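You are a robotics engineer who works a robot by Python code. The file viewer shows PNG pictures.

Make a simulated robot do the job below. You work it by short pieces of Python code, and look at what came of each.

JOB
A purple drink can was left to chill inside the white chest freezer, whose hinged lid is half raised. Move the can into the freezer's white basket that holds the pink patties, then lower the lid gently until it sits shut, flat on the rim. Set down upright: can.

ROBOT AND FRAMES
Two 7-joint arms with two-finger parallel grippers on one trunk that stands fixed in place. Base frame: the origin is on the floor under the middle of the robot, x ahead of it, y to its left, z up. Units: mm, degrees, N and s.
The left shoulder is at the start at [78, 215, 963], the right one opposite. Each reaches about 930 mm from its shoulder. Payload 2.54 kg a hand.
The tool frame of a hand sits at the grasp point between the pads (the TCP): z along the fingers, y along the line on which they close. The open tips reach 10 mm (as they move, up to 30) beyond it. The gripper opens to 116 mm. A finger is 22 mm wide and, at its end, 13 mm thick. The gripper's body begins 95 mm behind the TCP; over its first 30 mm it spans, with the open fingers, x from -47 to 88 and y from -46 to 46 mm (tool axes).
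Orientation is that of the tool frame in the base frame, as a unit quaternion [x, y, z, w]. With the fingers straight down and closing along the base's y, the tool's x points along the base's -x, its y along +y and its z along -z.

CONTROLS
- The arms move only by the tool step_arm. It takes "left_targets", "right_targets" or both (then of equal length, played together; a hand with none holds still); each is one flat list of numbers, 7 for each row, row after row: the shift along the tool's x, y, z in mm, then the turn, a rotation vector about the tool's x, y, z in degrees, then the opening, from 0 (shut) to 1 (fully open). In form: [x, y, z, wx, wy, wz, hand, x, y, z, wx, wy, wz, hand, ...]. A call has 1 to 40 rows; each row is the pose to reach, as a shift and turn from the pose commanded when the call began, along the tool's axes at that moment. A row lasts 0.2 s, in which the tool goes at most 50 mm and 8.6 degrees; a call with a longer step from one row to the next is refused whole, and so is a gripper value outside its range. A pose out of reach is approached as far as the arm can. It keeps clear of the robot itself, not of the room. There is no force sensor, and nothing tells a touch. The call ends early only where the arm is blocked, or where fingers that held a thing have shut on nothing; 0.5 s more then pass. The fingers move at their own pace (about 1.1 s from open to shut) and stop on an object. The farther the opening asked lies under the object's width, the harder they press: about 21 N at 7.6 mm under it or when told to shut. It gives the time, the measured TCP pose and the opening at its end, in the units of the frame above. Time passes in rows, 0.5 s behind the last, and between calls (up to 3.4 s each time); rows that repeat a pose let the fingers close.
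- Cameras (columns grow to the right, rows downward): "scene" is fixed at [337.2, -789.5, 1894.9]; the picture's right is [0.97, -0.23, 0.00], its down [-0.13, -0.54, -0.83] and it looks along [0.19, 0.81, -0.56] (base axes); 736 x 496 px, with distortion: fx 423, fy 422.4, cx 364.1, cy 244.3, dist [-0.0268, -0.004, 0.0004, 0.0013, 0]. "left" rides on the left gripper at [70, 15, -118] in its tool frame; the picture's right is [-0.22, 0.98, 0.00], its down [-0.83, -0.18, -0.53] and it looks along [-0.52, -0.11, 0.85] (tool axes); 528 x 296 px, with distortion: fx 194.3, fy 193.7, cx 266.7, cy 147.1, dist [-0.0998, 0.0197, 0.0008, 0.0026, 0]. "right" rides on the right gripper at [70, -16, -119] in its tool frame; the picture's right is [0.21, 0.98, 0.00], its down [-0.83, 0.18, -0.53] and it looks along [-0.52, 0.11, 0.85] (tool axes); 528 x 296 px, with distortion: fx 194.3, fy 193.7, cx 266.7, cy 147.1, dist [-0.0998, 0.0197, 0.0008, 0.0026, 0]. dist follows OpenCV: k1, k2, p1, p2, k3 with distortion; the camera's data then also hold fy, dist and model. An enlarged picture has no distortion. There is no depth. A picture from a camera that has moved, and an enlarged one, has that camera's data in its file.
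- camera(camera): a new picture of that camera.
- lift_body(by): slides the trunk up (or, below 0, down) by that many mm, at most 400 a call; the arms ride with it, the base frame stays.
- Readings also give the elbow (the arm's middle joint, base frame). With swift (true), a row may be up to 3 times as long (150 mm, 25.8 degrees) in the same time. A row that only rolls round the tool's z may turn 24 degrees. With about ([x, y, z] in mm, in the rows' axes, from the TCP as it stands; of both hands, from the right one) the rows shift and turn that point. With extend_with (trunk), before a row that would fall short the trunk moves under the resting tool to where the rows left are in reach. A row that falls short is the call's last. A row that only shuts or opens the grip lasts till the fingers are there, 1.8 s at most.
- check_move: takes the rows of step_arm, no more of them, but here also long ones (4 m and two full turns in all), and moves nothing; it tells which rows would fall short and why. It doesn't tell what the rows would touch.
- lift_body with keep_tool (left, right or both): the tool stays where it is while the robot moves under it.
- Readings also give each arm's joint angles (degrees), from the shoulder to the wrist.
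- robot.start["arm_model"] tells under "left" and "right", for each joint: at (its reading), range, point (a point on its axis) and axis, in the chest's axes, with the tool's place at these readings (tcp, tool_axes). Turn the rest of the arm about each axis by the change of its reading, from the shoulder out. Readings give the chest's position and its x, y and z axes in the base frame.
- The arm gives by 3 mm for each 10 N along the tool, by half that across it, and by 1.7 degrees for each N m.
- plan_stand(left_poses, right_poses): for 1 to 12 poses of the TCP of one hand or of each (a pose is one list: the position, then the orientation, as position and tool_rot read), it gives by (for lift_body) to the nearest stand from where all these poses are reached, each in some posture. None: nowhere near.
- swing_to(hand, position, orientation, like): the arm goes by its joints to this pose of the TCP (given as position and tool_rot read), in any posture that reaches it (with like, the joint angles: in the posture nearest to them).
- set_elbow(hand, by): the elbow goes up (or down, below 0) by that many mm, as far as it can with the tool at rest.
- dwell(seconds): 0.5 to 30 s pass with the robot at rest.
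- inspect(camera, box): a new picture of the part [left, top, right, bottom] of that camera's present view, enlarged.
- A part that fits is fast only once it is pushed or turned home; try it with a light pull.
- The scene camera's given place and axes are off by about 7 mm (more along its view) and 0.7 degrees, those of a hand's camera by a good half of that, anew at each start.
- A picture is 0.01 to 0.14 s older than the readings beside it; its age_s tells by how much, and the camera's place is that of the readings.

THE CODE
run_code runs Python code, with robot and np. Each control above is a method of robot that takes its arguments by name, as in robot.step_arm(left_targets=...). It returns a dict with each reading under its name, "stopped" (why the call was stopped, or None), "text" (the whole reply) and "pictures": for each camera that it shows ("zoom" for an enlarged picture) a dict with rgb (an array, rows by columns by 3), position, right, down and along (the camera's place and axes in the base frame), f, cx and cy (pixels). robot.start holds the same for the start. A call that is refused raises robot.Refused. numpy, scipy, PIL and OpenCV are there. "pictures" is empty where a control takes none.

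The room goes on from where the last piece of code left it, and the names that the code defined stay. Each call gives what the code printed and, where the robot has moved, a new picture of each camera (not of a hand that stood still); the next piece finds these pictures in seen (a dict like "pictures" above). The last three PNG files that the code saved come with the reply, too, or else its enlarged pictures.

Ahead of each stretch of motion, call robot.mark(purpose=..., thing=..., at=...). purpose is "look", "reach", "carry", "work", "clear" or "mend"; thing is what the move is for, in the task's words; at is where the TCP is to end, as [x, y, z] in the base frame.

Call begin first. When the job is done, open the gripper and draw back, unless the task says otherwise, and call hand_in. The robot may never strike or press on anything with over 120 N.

Request:
begin()

```text
The code runs in /workdir/runs/start0.
time: 0.0
left_position: [466.6, 214.8, 1145.6]
left_tool_rot: [-0.002, 1.0, -0.001, -0.001]
left_finger_gap: 116.1
left_joint angles: [151.9, 34.4, -115.2, 75.4, -44.9, 115.2, -140.1]
left_elbow: [225.4, 396.5, 1222.1]
right_position: [354.8, -215.2, 1125.7]
right_tool_rot: [0.0, 1.0, 0.0, 0.0]
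right_finger_gap: 116.1
right_joint angles: [-6.3, 139.8, 49.8, 97.6, -31.7, 108.4, -135.6]
right_elbow: [122.5, -430.3, 1236.9]
trunk travel left (down, up): [-199.0, 90.0]
chest position: [48.8, 0.8, 962.4]
chest axes: [[1.0, 0.0, 0.0], [0.0, 1.0, 0.0], [0.0, 0.0, 1.0]]
at 0 s; pictures: scene, right, left
```

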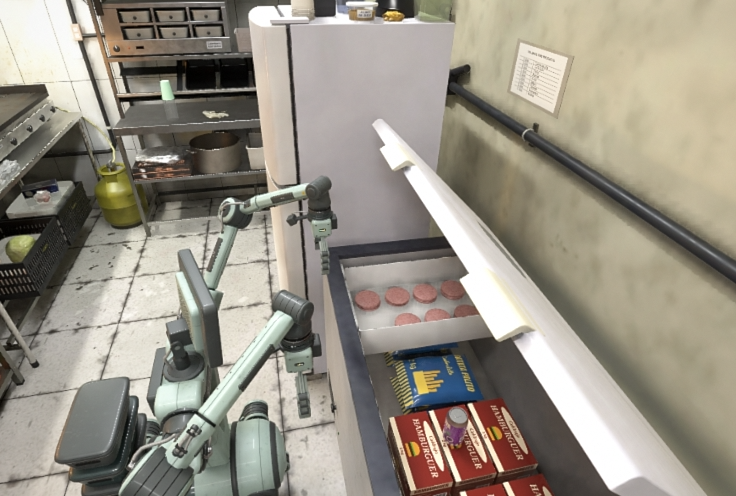

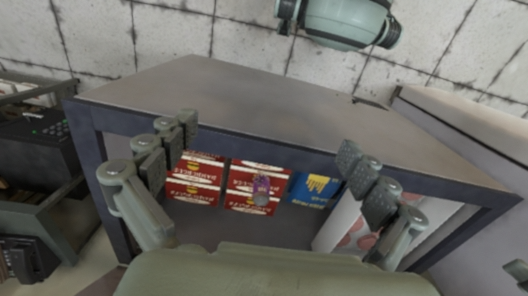

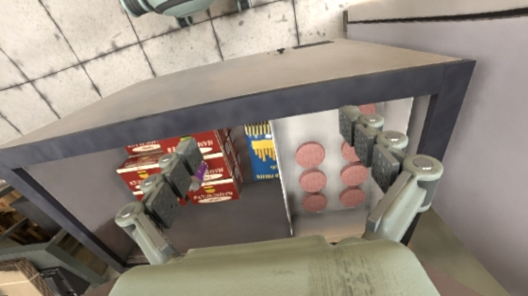

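```python
import json
print(robot.start.keys())
print(robot.start['arm_model'])
for k,p in robot.start['pictures'].items():
    print(k,{a:(b if a!='rgb' else b.shape) for a,b in p.items()})
from PIL import Image
Z={}
def zoom(name,cam,box):
    r=robot.inspect(camera=cam,box=box)
    p=r['pictures']['zoom']; Z[name]=p
    Image.fromarray(p['rgb']).save(name+'.png')
    print(name,{a:(b if a!='rgb' else b.shape) for a,b in p.items()})
    return p
zoom('s1','scene',[380,360,560,496])
zoom('s2','scene',[310,220,530,380])
zoom('s3','scene',[330,90,736,496])
```

```text
dict_keys(['stopped', 'text', 'time', 'left_position', 'left_tool_rot', 'left_finger_gap', 'left_joint angles', 'left_elbow', 'right_position', 'right_tool_rot', 'right_finger_gap', 'right_joint angles', 'right_elbow', 'trunk travel left (down, up)', 'chest position', 'chest axes', 'pictures', 'arm_model'])
{'left': {'at': [151.89, 34.44, -115.19, 75.41, -44.87, 115.16, -140.06], 'range': [[-66.0, 170.0], [-23.0, 147.0], [-147.0, 147.0], [2.0, 144.0], [-164.0, 164.0], [-115.0, 115.0], [-172.0, 172.0]], 'point': [[30.0, 150.6, 0.0], [30.0, 215.0, 0.0], [70.8, 274.4, 76.4], [178.3, 398.0, 259.6], [258.3, 349.6, 318.8], [418.9, 215.6, 417.3], [418.9, 215.5, 362.3]], 'axis': [[0.0, -1.0, 0.0], [-0.882, 0.0, 0.4712], [-0.3886, -0.5655, -0.7274], [0.6847, 0.351, -0.6387], [-0.6946, 0.5797, -0.426], [0.641, 0.7675, -0.0006], [-0.0003, 0.0011, 1.0]], 'slides': [False, False, False, False, False, False, False], 'tcp': [419.0, 215.4, 182.3], 'tool_axes': [[-1.0, -0.0013, -0.0003], [-0.0013, 1.0, -0.0011], [0.0003, -0.0011, -1.0]]}, 'right': {'at': [-6.35, 139.76, 49.81, 97.56, -31.7, 108.36, -135.63], 'range': [[-66.0, 170.0], [-23.0, 147.0], [-147.0, 147.0], [2.0, 144.0], [-164.0, 164.0], [-115.0, 115.0], [-172.0, 172.0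]], 'point': [[30.0, -150.6, 0.0], [30.0, -215.0, 0.0], [38.9, -282.8, 79.7], [73.5, -429.4, 273.9], [150.8, -368.5, 324.4], [307.8, -215.2, 397.4], [307.8, -215.2, 342.4]], 'axis': [[0.0, -1.0, 0.0], [-0.9939, 0.0, 0.1106], [0.0844, -0.6459, 0.7587], [-0.7131, 0.4926, 0.4988], [0.6788, 0.6631, 0.3155], [-0.6988, 0.7153, 0.0001], [0.0004, 0.0005, -1.0]], 'slides': [False, False, False, False, False, False, False], 'tcp': [307.8, -215.1, 162.4], 'tool_axes': [[-1.0, 0.0006, -0.0004], [0.0006, 1.0, 0.0005], [0.0004, 0.0005, -1.0]]}}
scene {'position': array([ 337.2, -789.5, 1894.9]), 'right': array([ 0.9725, -0.2328,  0.    ]), 'down': array([-0.1292, -0.5399, -0.8318]), 'along': array([ 0.1936,  0.8089, -0.5551]), 'f': 423.0, 'cx': 364.1, 'cy': 244.3, 'fy': 422.4, 'dist': array([-0.0268, -0.004 ,  0.0004,  0.0013,  0.    ]), 'model': 'radial', 'age_s': 0.089, 'rgb': (496, 736, 3)}
right {'position': array([ 285.8, -231.3, 1246. ]), 'right': array([-2.136e-01,  9.769e-01, -2.000e-04]), 'down': array([0.8259, 0.1807, 0.5343]), 'along': array([ 0.5219,  0.114 , -0.8453]), 'f': 194.3, 'cx': 266.7, 'cy': 147.1, 'fy': 193.7, 'dist': array([-0.0998,  0.0197,  0.0008,  0.0026,  0.    ]), 'model': 'radial', 'age_s': 0.039, 'rgb': (296, 528, 3)}
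left {'position': array([ 396.3,  231.8, 1262.4]), 'right': array([2.132e-01, 9.770e-01, 7.000e-04]), 'down': array([ 0.8261, -0.1806,  0.5338]), 'along': array([ 0.5216, -0.1132, -0.8456]), 'f': 194.3, 'cx': 266.7, 'cy': 147.1, 'fy': 193.7, 'dist': array([-0.0998,  0.0197,  0.0008,  0.0026,  0.    ]), 'model': 'radial', 'age_s': 0.028, 'rgb': (296, 528, 3)}
s1 {'position': array([ 337.2, -789.5, 1894.9]), 'right': array([ 0.9725, -0.2328,  0.    ]), 'down': array([-0.1292, -0.5399, -0.8318]), 'along': array([ 0.1936,  0.8089, -0.5551]), 'f': 1510.2, 'cx': -15.0, 'cy': -414.6, 'age_s': 0.089, 'rgb': (499, 736, 3)}
s2 {'position': array([ 337.2, -789.5, 1894.9]), 'right': array([ 0.9725, -0.2328,  0.    ]), 'down': array([-0.1292, -0.5399, -0.8318]), 'along': array([ 0.1936,  0.8089, -0.5551]), 'f': 1310.9, 'cx': 193.7, 'cy': 75.6, 'age_s': 0.089, 'rgb': (499, 736, 3)}
s3 {'position': array([ 337.2, -789.5, 1894.9]), 'right': array([ 0.9725, -0.2328,  0.    ]), 'down': array([-0.1292, -0.5399, -0.8318]), 'along': array([ 0.1936,  0.8089, -0.5551]), 'f': 502.6, 'cx': 271.0, 'cy': 188.9, 'age_s': 0.089, 'rgb': (499, 736, 3)}
at 0 s; pictures: s1.png, s2.png, s3.png
```

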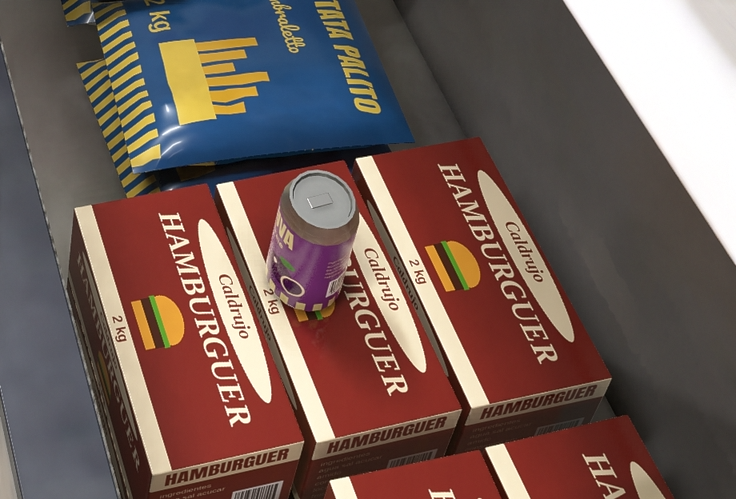

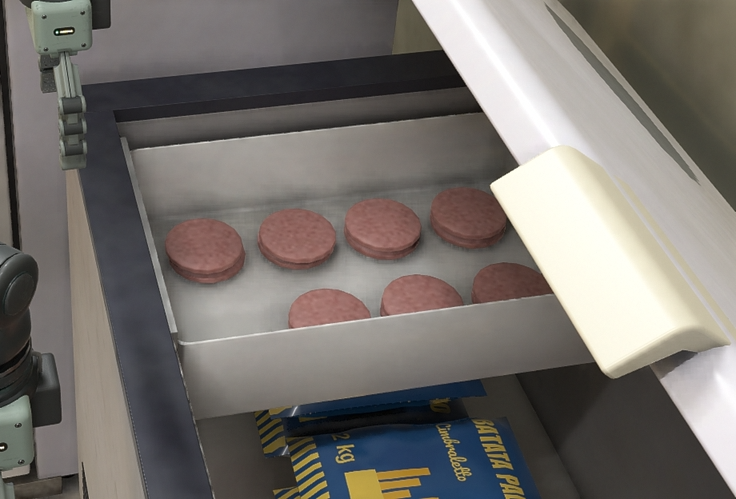

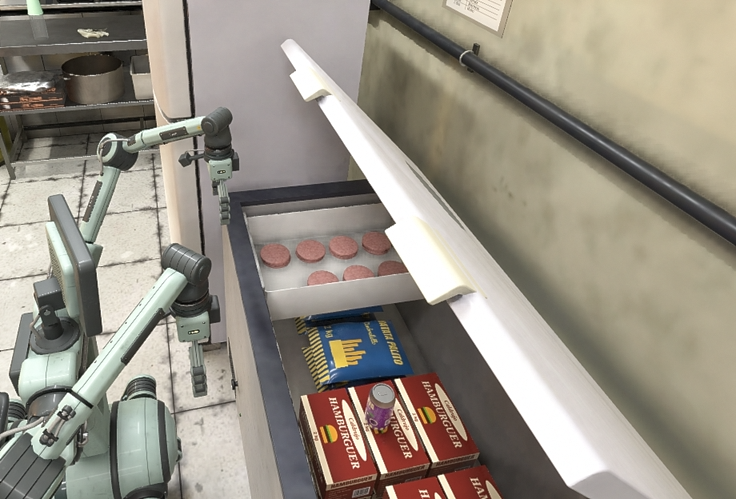

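```python
zoom('r1','right',[200,140,330,230])
zoom('l1','left',[260,80,450,250])
zoom('l2','left',[130,110,280,215])
```

```text
r1 {'position': array([ 285.8, -231.3, 1246. ]), 'right': array([-2.136e-01,  9.769e-01, -2.000e-04]), 'down': array([0.8259, 0.1807, 0.5343]), 'along': array([ 0.5219,  0.114 , -0.8453]), 'f': 618.2, 'cx': 270.5, 'cy': 23.1, 'age_s': 0.039, 'rgb': (296, 528, 3)}
l1 {'position': array([ 396.3,  231.8, 1262.4]), 'right': array([2.132e-01, 9.770e-01, 7.000e-04]), 'down': array([ 0.8261, -0.1806,  0.5338]), 'along': array([ 0.5216, -0.1132, -0.8456]), 'f': 306.4, 'cx': 110.3, 'cy': 116.4, 'age_s': 0.028, 'rgb': (296, 528, 3)}
l2 {'position': array([ 396.3,  231.8, 1262.4]), 'right': array([2.132e-01, 9.770e-01, 7.000e-04]), 'down': array([ 0.8261, -0.1806,  0.5338]), 'along': array([ 0.5216, -0.1132, -0.8456]), 'f': 512.5, 'cx': 439.4, 'cy': 104.4, 'age_s': 0.028, 'rgb': (296, 528, 3)}
at 0 s; pictures: r1.png, l1.png, l2.png
```

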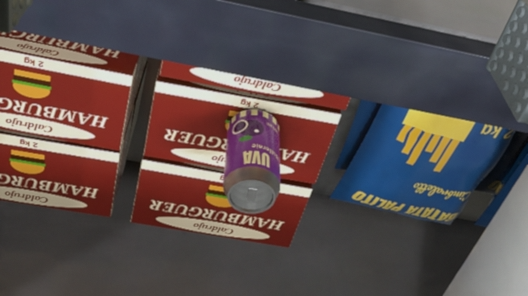

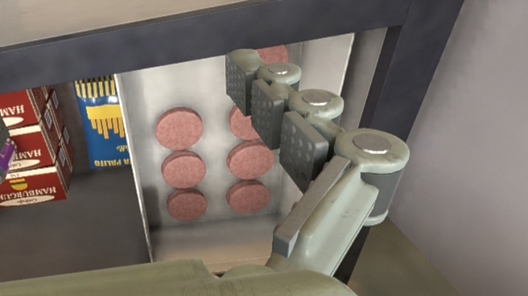

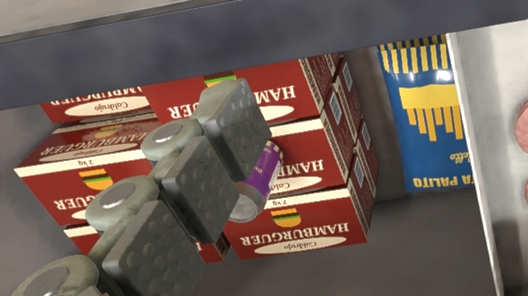

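```python
zoom('r0','right',[0,0,528,296])
zoom('l0','left',[0,0,528,296])
zoom('s4','scene',[340,100,480,200])
```

```text
r0 {'position': array([ 285.8, -231.3, 1246. ]), 'right': array([-2.136e-01,  9.769e-01, -2.000e-04]), 'down': array([0.8259, 0.1807, 0.5343]), 'along': array([ 0.5219,  0.114 , -0.8453]), 'f': 169.7, 'cx': 270.4, 'cy': 147.8, 'age_s': 0.039, 'rgb': (296, 528, 3)}
l0 {'position': array([ 396.3,  231.8, 1262.4]), 'right': array([2.132e-01, 9.770e-01, 7.000e-04]), 'down': array([ 0.8261, -0.1806,  0.5338]), 'along': array([ 0.5216, -0.1132, -0.8456]), 'f': 169.7, 'cx': 270.4, 'cy': 147.8, 'age_s': 0.028, 'rgb': (296, 528, 3)}
s4 {'position': array([ 337.2, -789.5, 1894.9]), 'right': array([ 0.9725, -0.2328,  0.    ]), 'down': array([-0.1292, -0.5399, -0.8318]), 'along': array([ 0.1936,  0.8089, -0.5551]), 'f': 2093.4, 'cx': 140.0, 'cy': 718.8, 'age_s': 0.089, 'rgb': (499, 736, 3)}
at 0 s; pictures: r0.png, l0.png, s4.png
```

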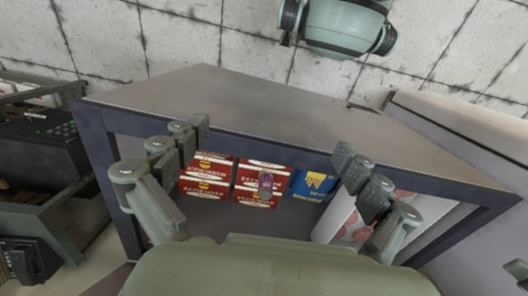

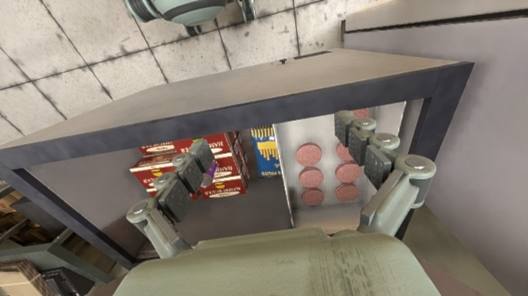

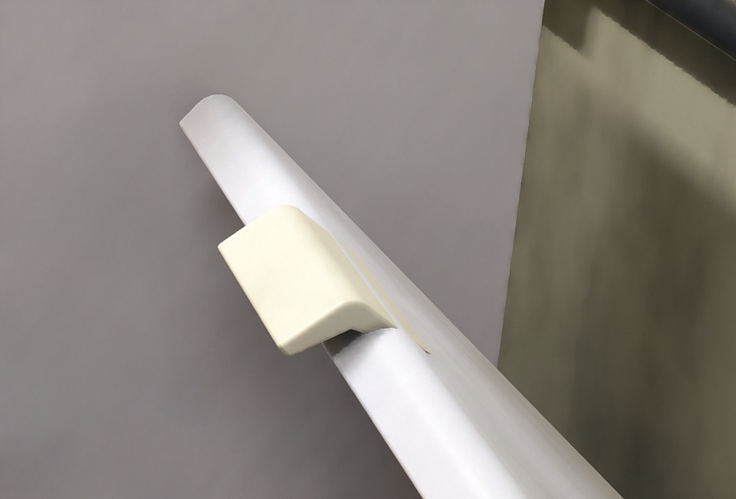

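```python
import cv2
np.set_printoptions(precision=1,suppress=True)
def ray(p,u,v):
    if 'dist' in p and p['dist'] is not None:
        K=np.array([[p['f'],0,p['cx']],[0,p['fy'],p['cy']],[0,0,1]])
        x,y=cv2.undistortPoints(np.array([[[u,v]]],float),K,np.array(p['dist']))[0,0]
    else:
        x=(u-p['cx'])/p['f'];y=(v-p['cy'])/p['f']
    d=p['right']*x+p['down']*y+p['along']
    return np.array(p['position']),d/np.linalg.norm(d)
def proj(p,P):
    P=np.atleast_2d(np.array(P,float))-p['position']
    c=np.stack([P@p['right'],P@p['down'],P@p['along']],1)
    if 'dist' in p and p['dist'] is not None:
        K=np.array([[p['f'],0,p['cx']],[0,p['fy'],p['cy']],[0,0,1]])
        return cv2.projectPoints(c,np.zeros(3),np.zeros(3),K,np.array(p['dist']))[0][:,0]
    return np.stack([c[:,0]/c[:,2]*p['f']+p['cx'],c[:,1]/c[:,2]*p['f']+p['cy']],1)
def tri(*obs):
    A=np.zeros((3,3));b=np.zeros(3);rs=[]
    for p,u,v in obs:
        if isinstance(p,str):p=Z[p]
        o,d=ray(p,u,v);M=np.eye(3)-np.outer(d,d);A+=M;b+=M@o;rs.append((o,M))
    P=np.linalg.solve(A,b)
    return P,[round(float(np.linalg.norm(M@(P-o))),1) for o,M in rs]
def plane(p,u,v,val,ax=2):
    if isinstance(p,str):p=Z[p]
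    o,d=ray(p,u,v);return o+d*(val-o[ax])/d[ax]
print('can top',tri(('s1',320,200),('r1',252,195)))
print('can top',tri(('s1',320,200),('r1',252,195),('l2',238,205)))
print('box3 far left corner',tri(('s1',479,138),('r1',289,247),('l2',367,241)))
print('box3 far right corner',tri(('s1',611,378),('r1',131,222)))
print('box3 near left corner',tri(('s1',355,159),('r1',312,189),('l2',347,188)))
print('box2 near left corner',tri(('s1',217,184),('r1',341,113),('l2',322,118)))
print('box2 near right corner',tri(('s1',316,443),('r1',156,82)))
print('patty1',tri(('s2',329,310),('l1',179,128)))
print('patty2',tri(('s2',421,297),('l1',184,170)))
print('patty far 4',tri(('s2',469,211),('l1',249,197)))
print('patty far 3',tri(('s2',383,223),('l1',251,161)))
print('rim inner FL',tri(('s2',113,110),('l0',433,96),('r0',492,207)))
print('rim outer FL',tri(('l0',474,62),('r0',523,197)))
print('rim outer FR',plane('r0',67,100,900))
zoom('s5','scene',[440,250,580,360])
zoom('s6','scene',[540,360,736,496])
zoom('s7','scene',[300,220,400,300])
```

```text
can top (array([ 767.1, -142.1,  808.9]), [5.6, 5.6])
can top (array([ 788.8, -126.2,  778.2]), [10.0, 15.5, 8.6])
box3 far left corner (array([1005.5,  -31.5,  664.4]), [8.5, 15.1, 8.1])
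box3 far right corner (array([ 978.4, -269.9,  689.9]), [2.0, 2.0])
box3 near left corner (array([882.4, -27.5, 666.5]), [10.2, 16.5, 8.3])
box2 near left corner (array([750.1, -22.8, 664.1]), [12.6, 18.0, 8.8])
box2 near right corner (array([ 724.4, -265.4,  701.7]), [0.0, 0.0])
patty1 (array([757.6, 292.9, 780.3]), [8.8, 8.8])
patty2 (array([877.6, 295. , 771.1]), [9.8, 9.8])
patty far 4 (array([1005.3,  440. ,  762.5]), [11.7, 11.7])
patty far 3 (array([881.1, 435.9, 772.2]), [9.8, 9.8])
rim inner FL (array([562.3, 548.7, 910.6]), [25.5, 8.1, 17.9])
rim outer FL (array([519.8, 625.5, 880.8]), [0.4, 0.4])
rim outer FR [ 475.3 -616.3  900. ]
s5 {'position': array([ 337.2, -789.5, 1894.9]), 'right': array([ 1. , -0.2,  0. ]), 'down': array([-0.1, -0.5, -0.8]), 'along': array([ 0.2,  0.8, -0.6]), 'f': 1901.1, 'cx': -291.5, 'cy': -25.7, 'age_s': 0.089, 'rgb': (499, 736, 3)}
s6 {'position': array([ 337.2, -789.5, 1894.9]), 'right': array([ 1. , -0.2,  0. ]), 'down': array([-0.1, -0.5, -0.8]), 'along': array([ 0.2,  0.8, -0.6]), 'f': 1460.5, 'cx': -601.7, 'cy': -402.4, 'age_s': 0.089, 'rgb': (499, 736, 3)}
s7 {'position': array([ 337.2, -789.5, 1894.9]), 'right': array([ 1. , -0.2,  0. ]), 'down': array([-0.1, -0.5, -0.8]), 'along': array([ 0.2,  0.8, -0.6]), 'f': 2630.2, 'cx': 456.0, 'cy': 151.7, 'age_s': 0.089, 'rgb': (499, 736, 3)}
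at 0 s; pictures: s5.png, s6.png, s7.png
```

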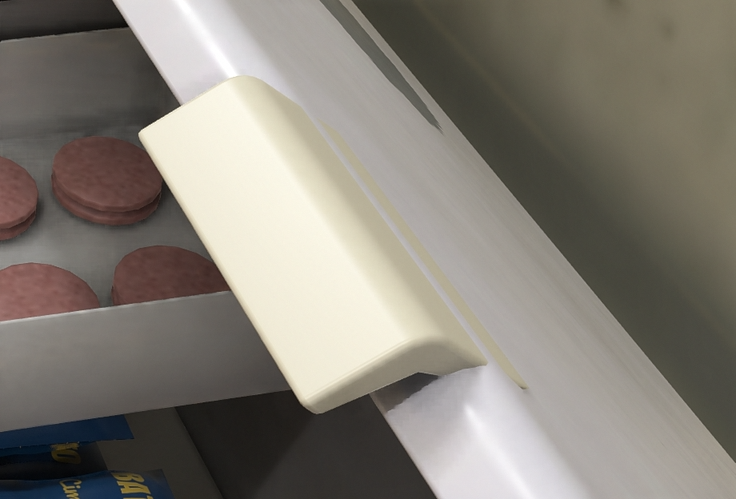

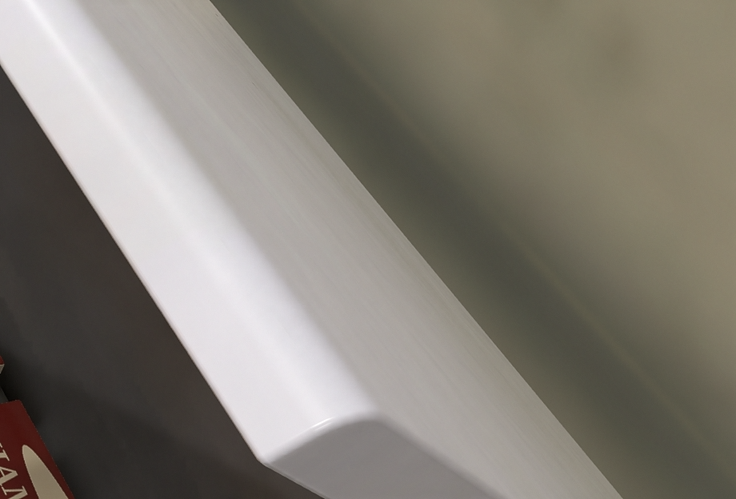

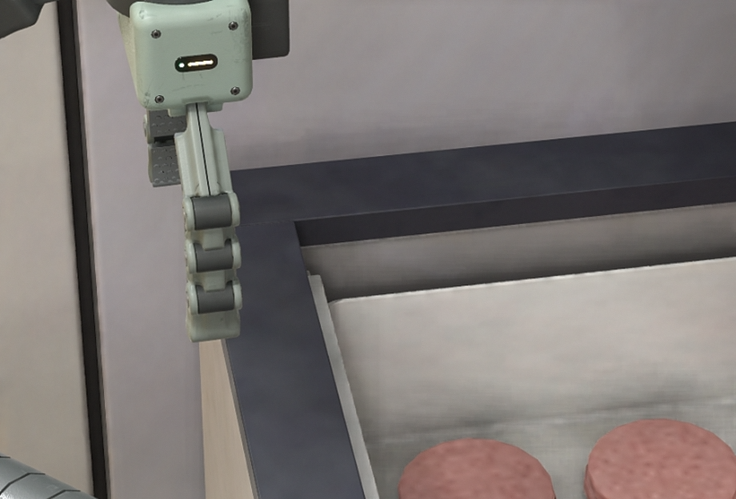

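```python
def mosaic(cam,box=None,scale=4,n=None):
    W,H=(736,496) if cam=='scene' else (528,296)
    f0=423. if cam=='scene' else 194.3
    if box is None: box=[0,0,W,H]
    tw,th=W/scale/1.15,H/scale/1.15
    nx=int(np.ceil((box[2]-box[0]-tw)/(tw*.9)))+1; ny=int(np.ceil((box[3]-box[1]-th)/(th*.9)))+1
    tiles=[]
    for x in np.linspace(box[0],box[2]-tw,max(nx,1)):
        for y in np.linspace(box[1],box[3]-th,max(ny,1)):
            tiles.append(robot.inspect(camera=cam,box=[int(x),int(y),int(x+tw),int(y+th)])['pictures']['zoom'])
    f=f0*scale
    x0=min(-t['cx']/t['f'] for t in tiles);x1=max((t['rgb'].shape[1]-t['cx'])/t['f'] for t in tiles)
    y0=min(-t['cy']/t['f'] for t in tiles);y1=max((t['rgb'].shape[0]-t['cy'])/t['f'] for t in tiles)
    w,h=int((x1-x0)*f),int((y1-y0)*f);cx,cy=-x0*f,-y0*f
    acc=np.zeros((h,w,3),np.float32);ws=np.zeros((h,w),np.float32)
    for t in tiles:
        s=f/t['f'];M=np.array([[s,0,cx-s*t['cx']],[0,s,cy-s*t['cy']]])
        hh,ww=t['rgb'].shape[:2]
        wt=np.outer(np.minimum(np.arange(hh),np.arange(hh)[::-1])+.1,np.minimum(np.arange(ww),np.arange(ww)[::-1])+.1).astype(np.float32)
        acc+=cv2.warpAffine(t['rgb'].astype(np.float32)*wt[...,None],M,(w,h));ws+=cv2.warpAffine(wt,M,(w,h))
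    p={k:tiles[0][k] for k in('position','right','down','along')}
    p.update(rgb=np.clip(acc/np.maximum(ws,1e-6)[...,None],0,255).astype(np.uint8),f=f,cx=cx,cy=cy)
    return p
from PIL import ImageDraw
def crop(p,box,name,s=1,step=50,pts=None,gain=1):
    if isinstance(p,str):p=Z[p]
    a=p['rgb']
    if gain!=1:a=(255*(a/255.)**(1/gain)).astype(np.uint8)
    im=Image.fromarray(a).crop(box);im=im.resize((int(im.width*s),int(im.height*s)),Image.LANCZOS)
    d=ImageDraw.Draw(im)
    for x in range((box[0]//step+1)*step,box[2],step):
        X=(x+.5-box[0])*s;d.line([X,0,X,8],fill='yellow');d.text((X+2,8),str(x),fill='yellow')
        for y in range((box[1]//step+1)*step,box[3],step):
            Y=(y+.5-box[1])*s;d.line([X-2,Y,X+2,Y],fill='cyan');d.line([X,Y-2,X,Y+2],fill='cyan')
    for y in range((box[1]//step+1)*step,box[3],step):
        Y=(y+.5-box[1])*s;d.line([0,Y,8,Y],fill='yellow');d.text((10,Y-5),str(y),fill='yellow')
    if pts is not None:
        for u,v in pts:
            X=(u+.5-box[0])*s;Y=(v+.5-box[1])*s;d.ellipse([X-2,Y-2,X+2,Y+2],outline='lime')
    im.save(name+'.png')
Z['S']=mosaic('scene',[230,90,736,496],4)
Z['L']=mosaic('left',None,4)
Z['R']=mosaic('right',None,4)
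for k in 'SLR':
    print(k,Z[k]['rgb'].shape,Z[k]['cx'],Z[k]['cy']);h,w=Z[k]['rgb'].shape[:2]
    crop(k,(0,0,w,h),k,s=0.6,step=200)
```

```text
S (1686, 2087, 3) 548.2945728272886 642.1534127843987
L (1369, 2422, 3) 1239.5428571428572 683.6721758486366
R (1369, 2422, 3) 1239.5428571428572 683.6721758486366
at 0 s; pictures: S.png, L.png, R.png
```

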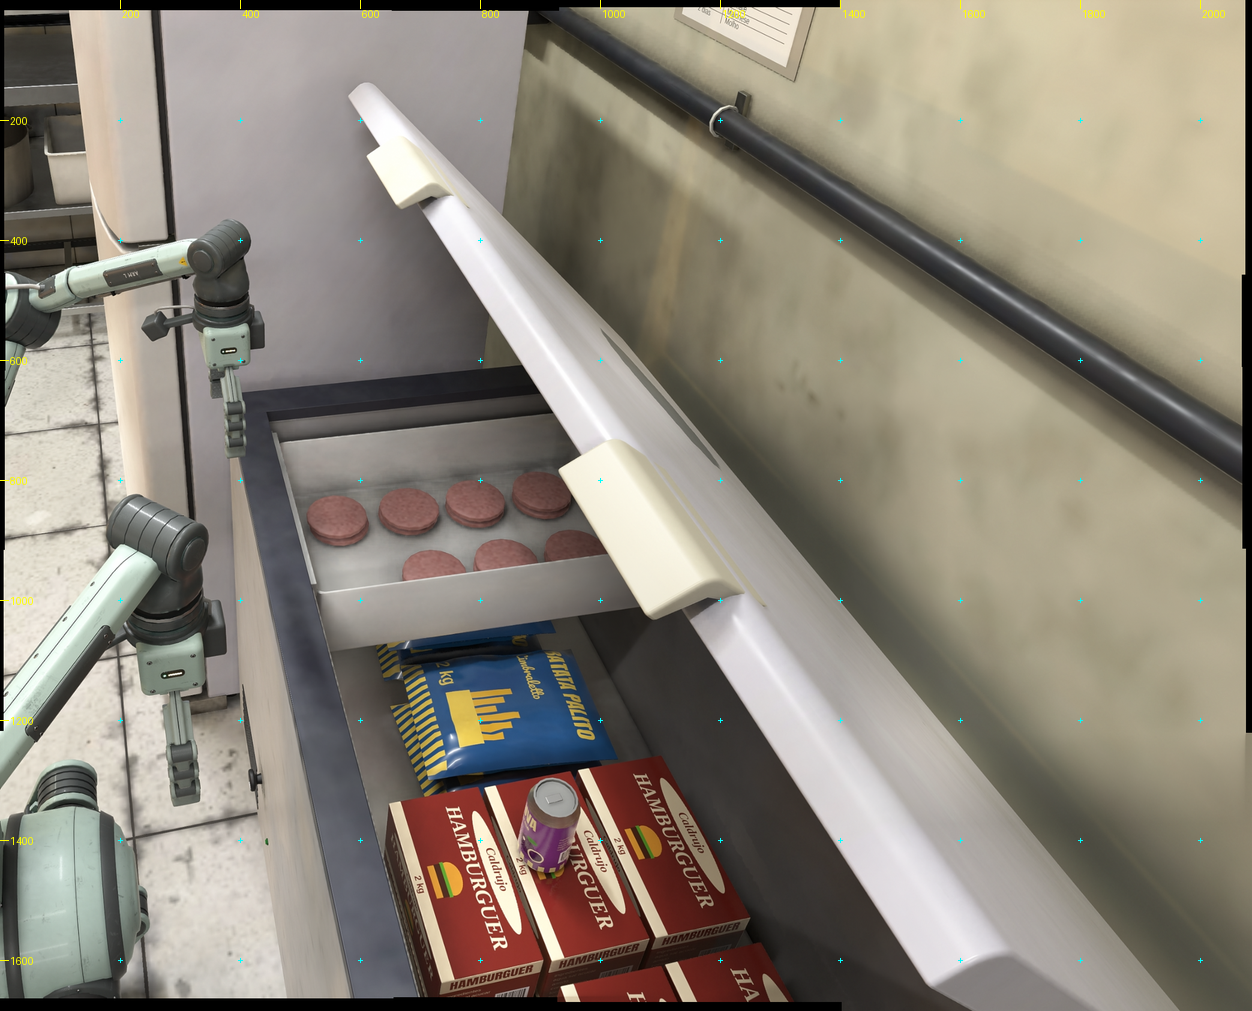

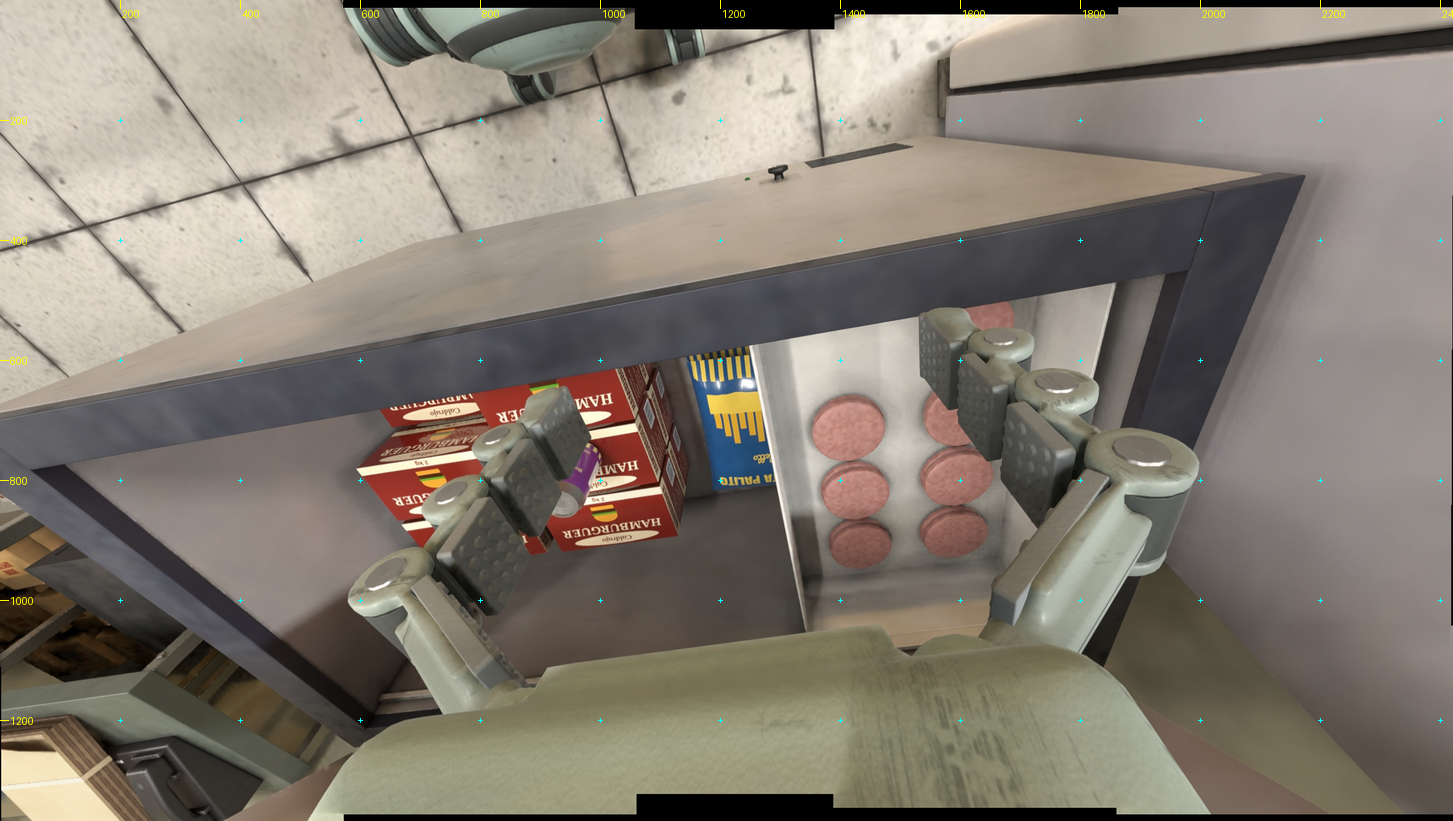

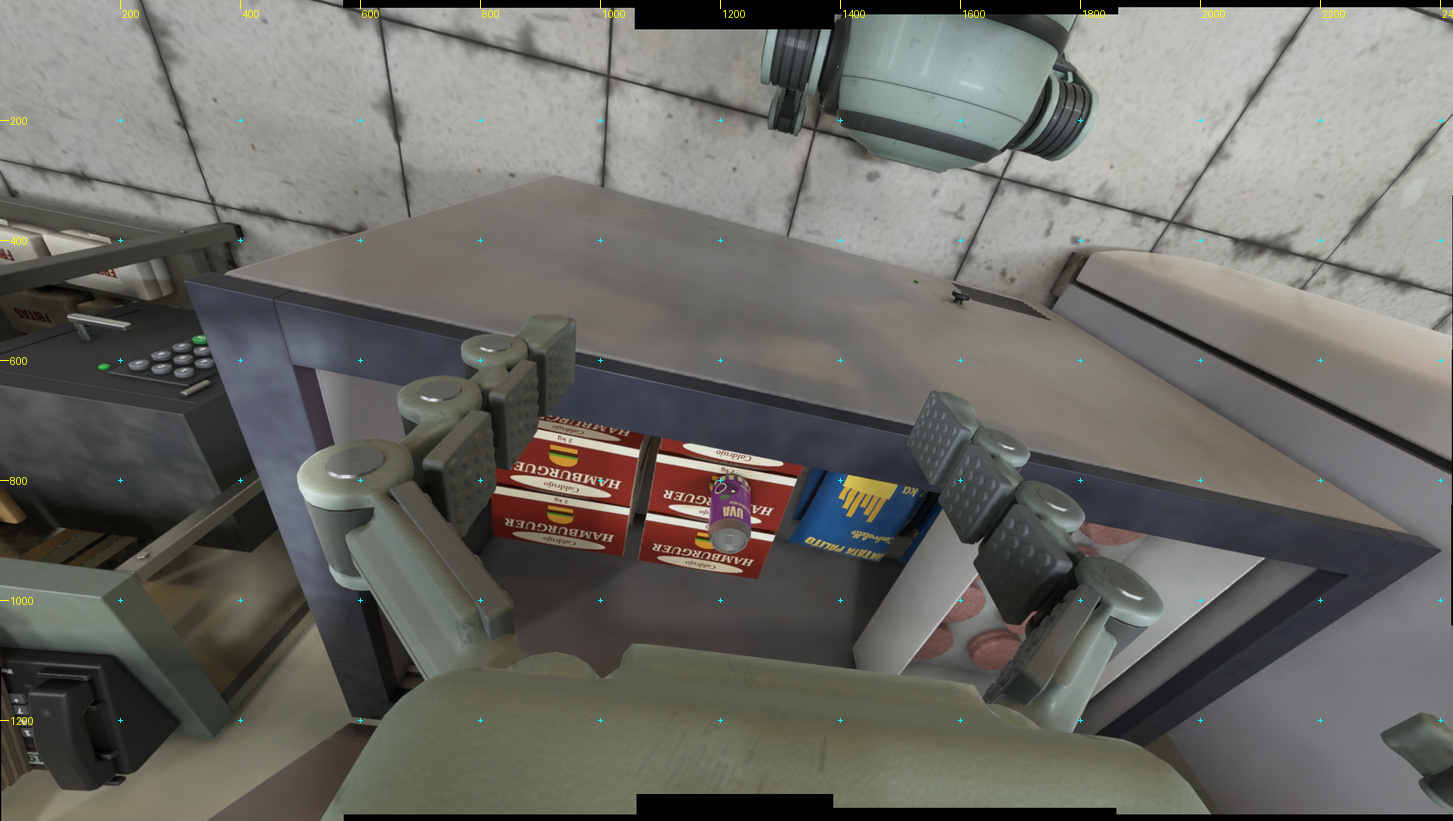

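```python
crop('S',(620,1220,1320,1680),'a',s=2)
crop('L',(860,590,1320,940),'b',s=3)
crop('R',(1020,700,1440,990),'c',s=3)
```

```text
at 0 s; pictures: a.png, b.png, c.png
```

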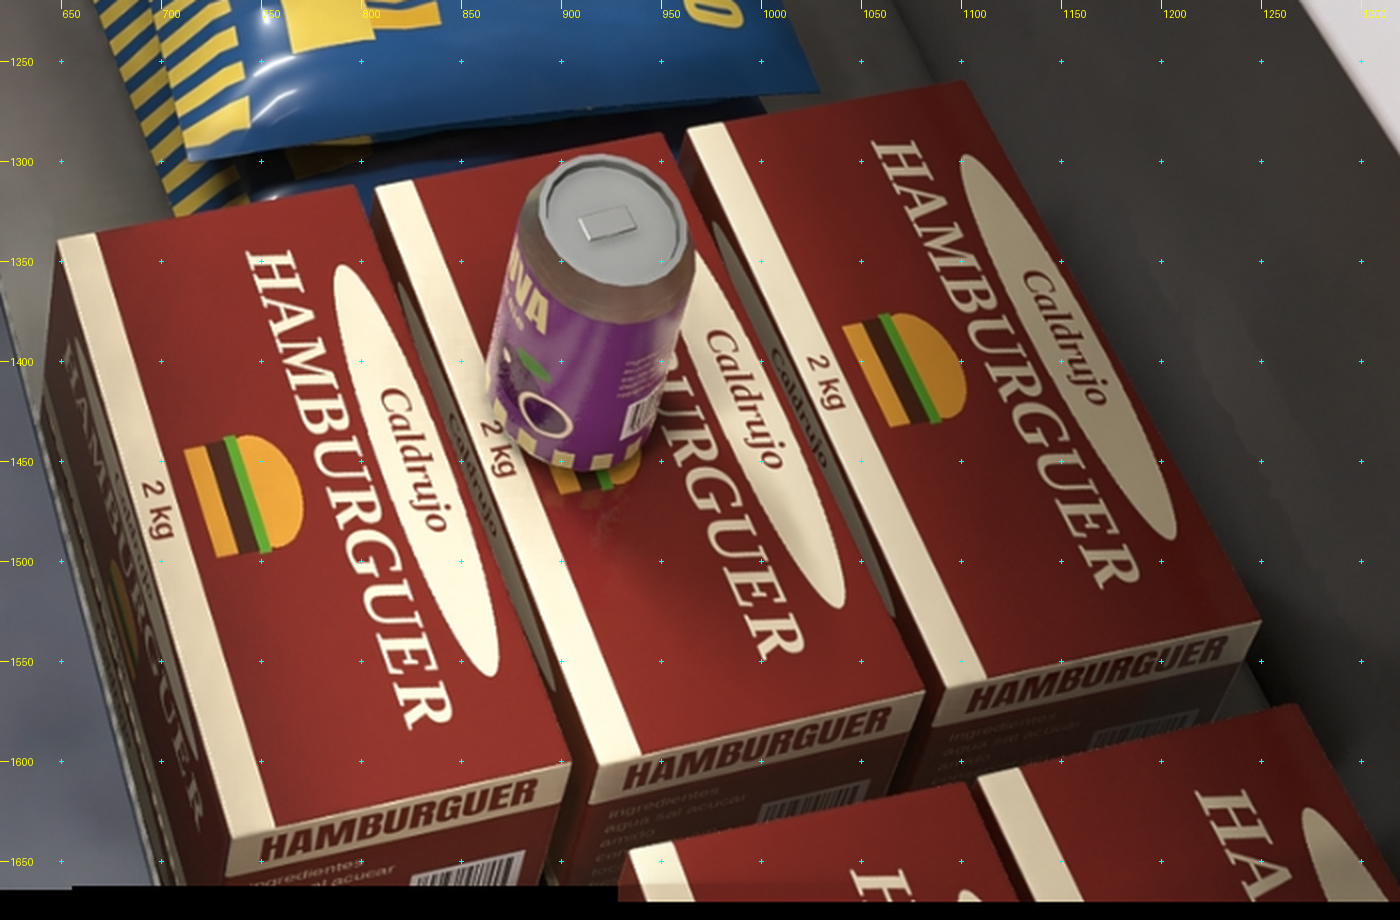

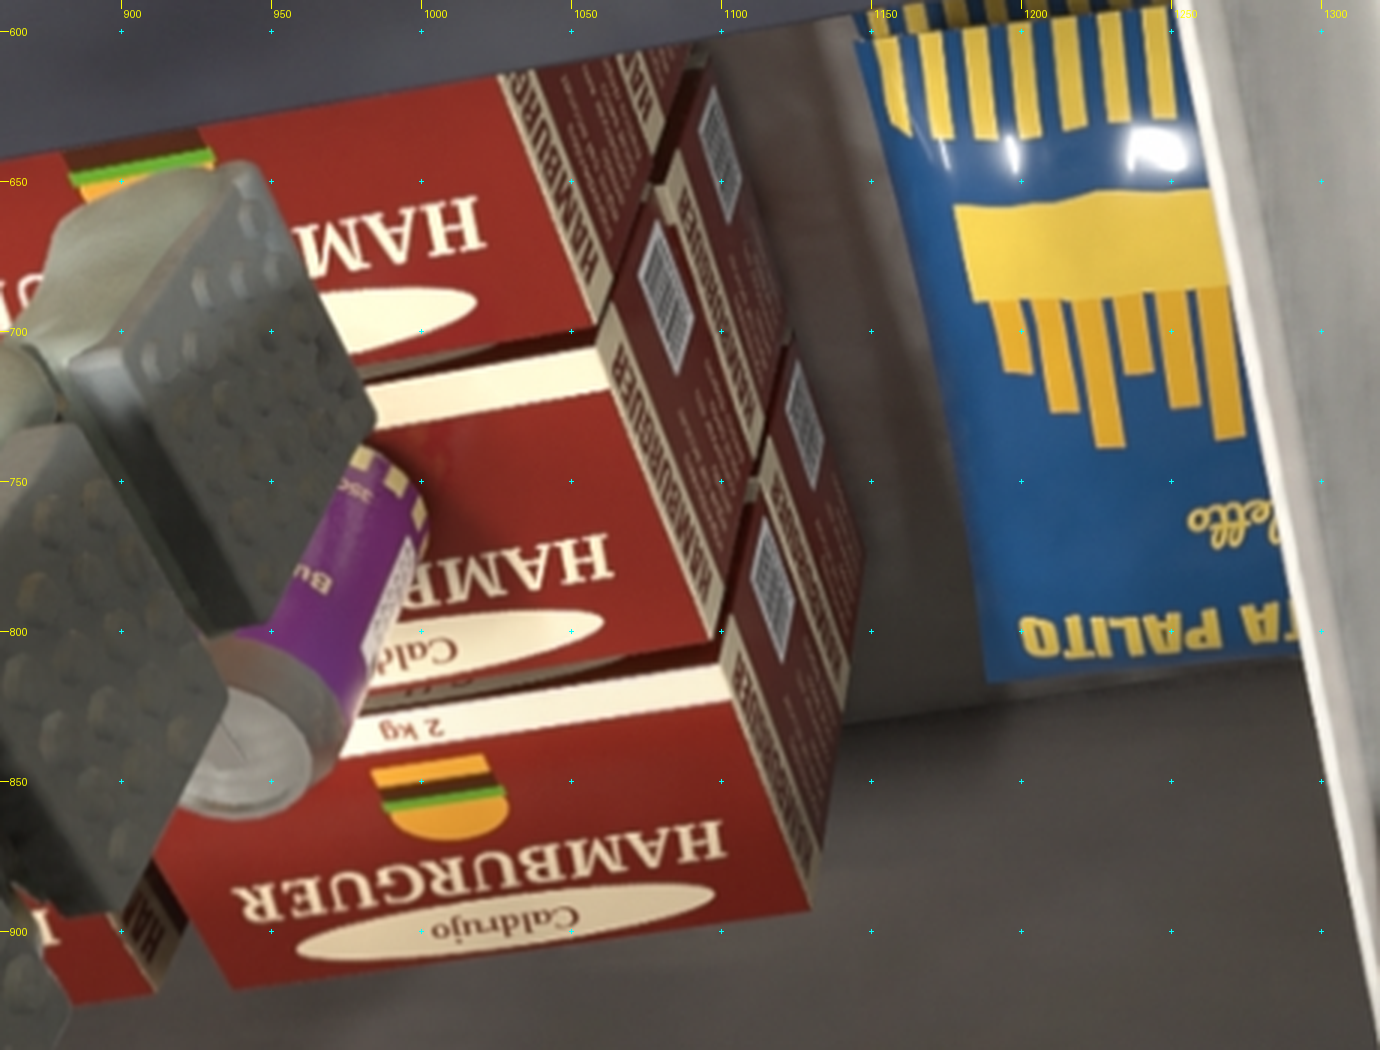

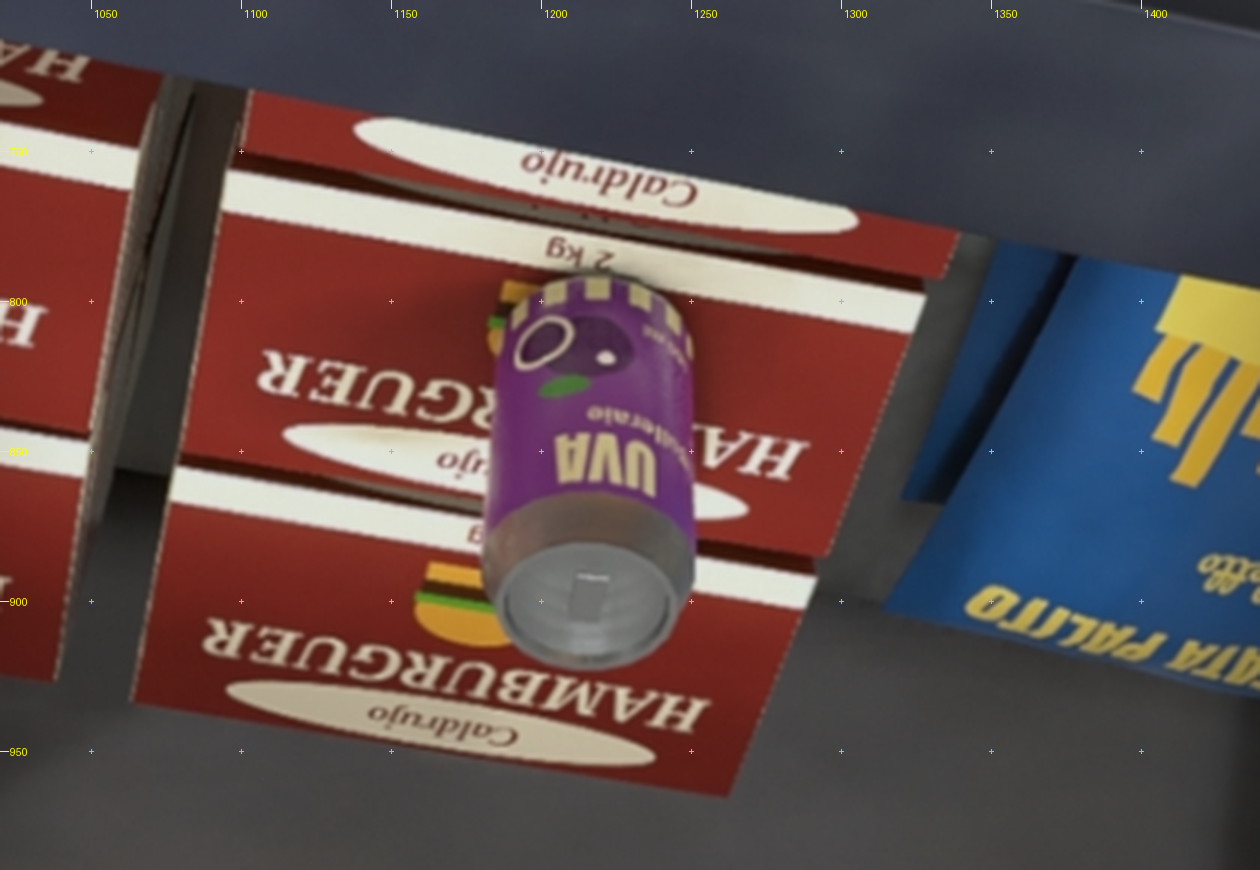

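```python
crop('S',(330,580,1080,1100),'a',s=2,gain=1.4)
crop('L',(1200,200,2200,1100),'b',s=1.4,gain=1.4)
crop('R',(1400,400,2422,1250),'c',s=1.4,gain=1.4)
```

```text
at 0 s; pictures: a.png, b.png, c.png
```

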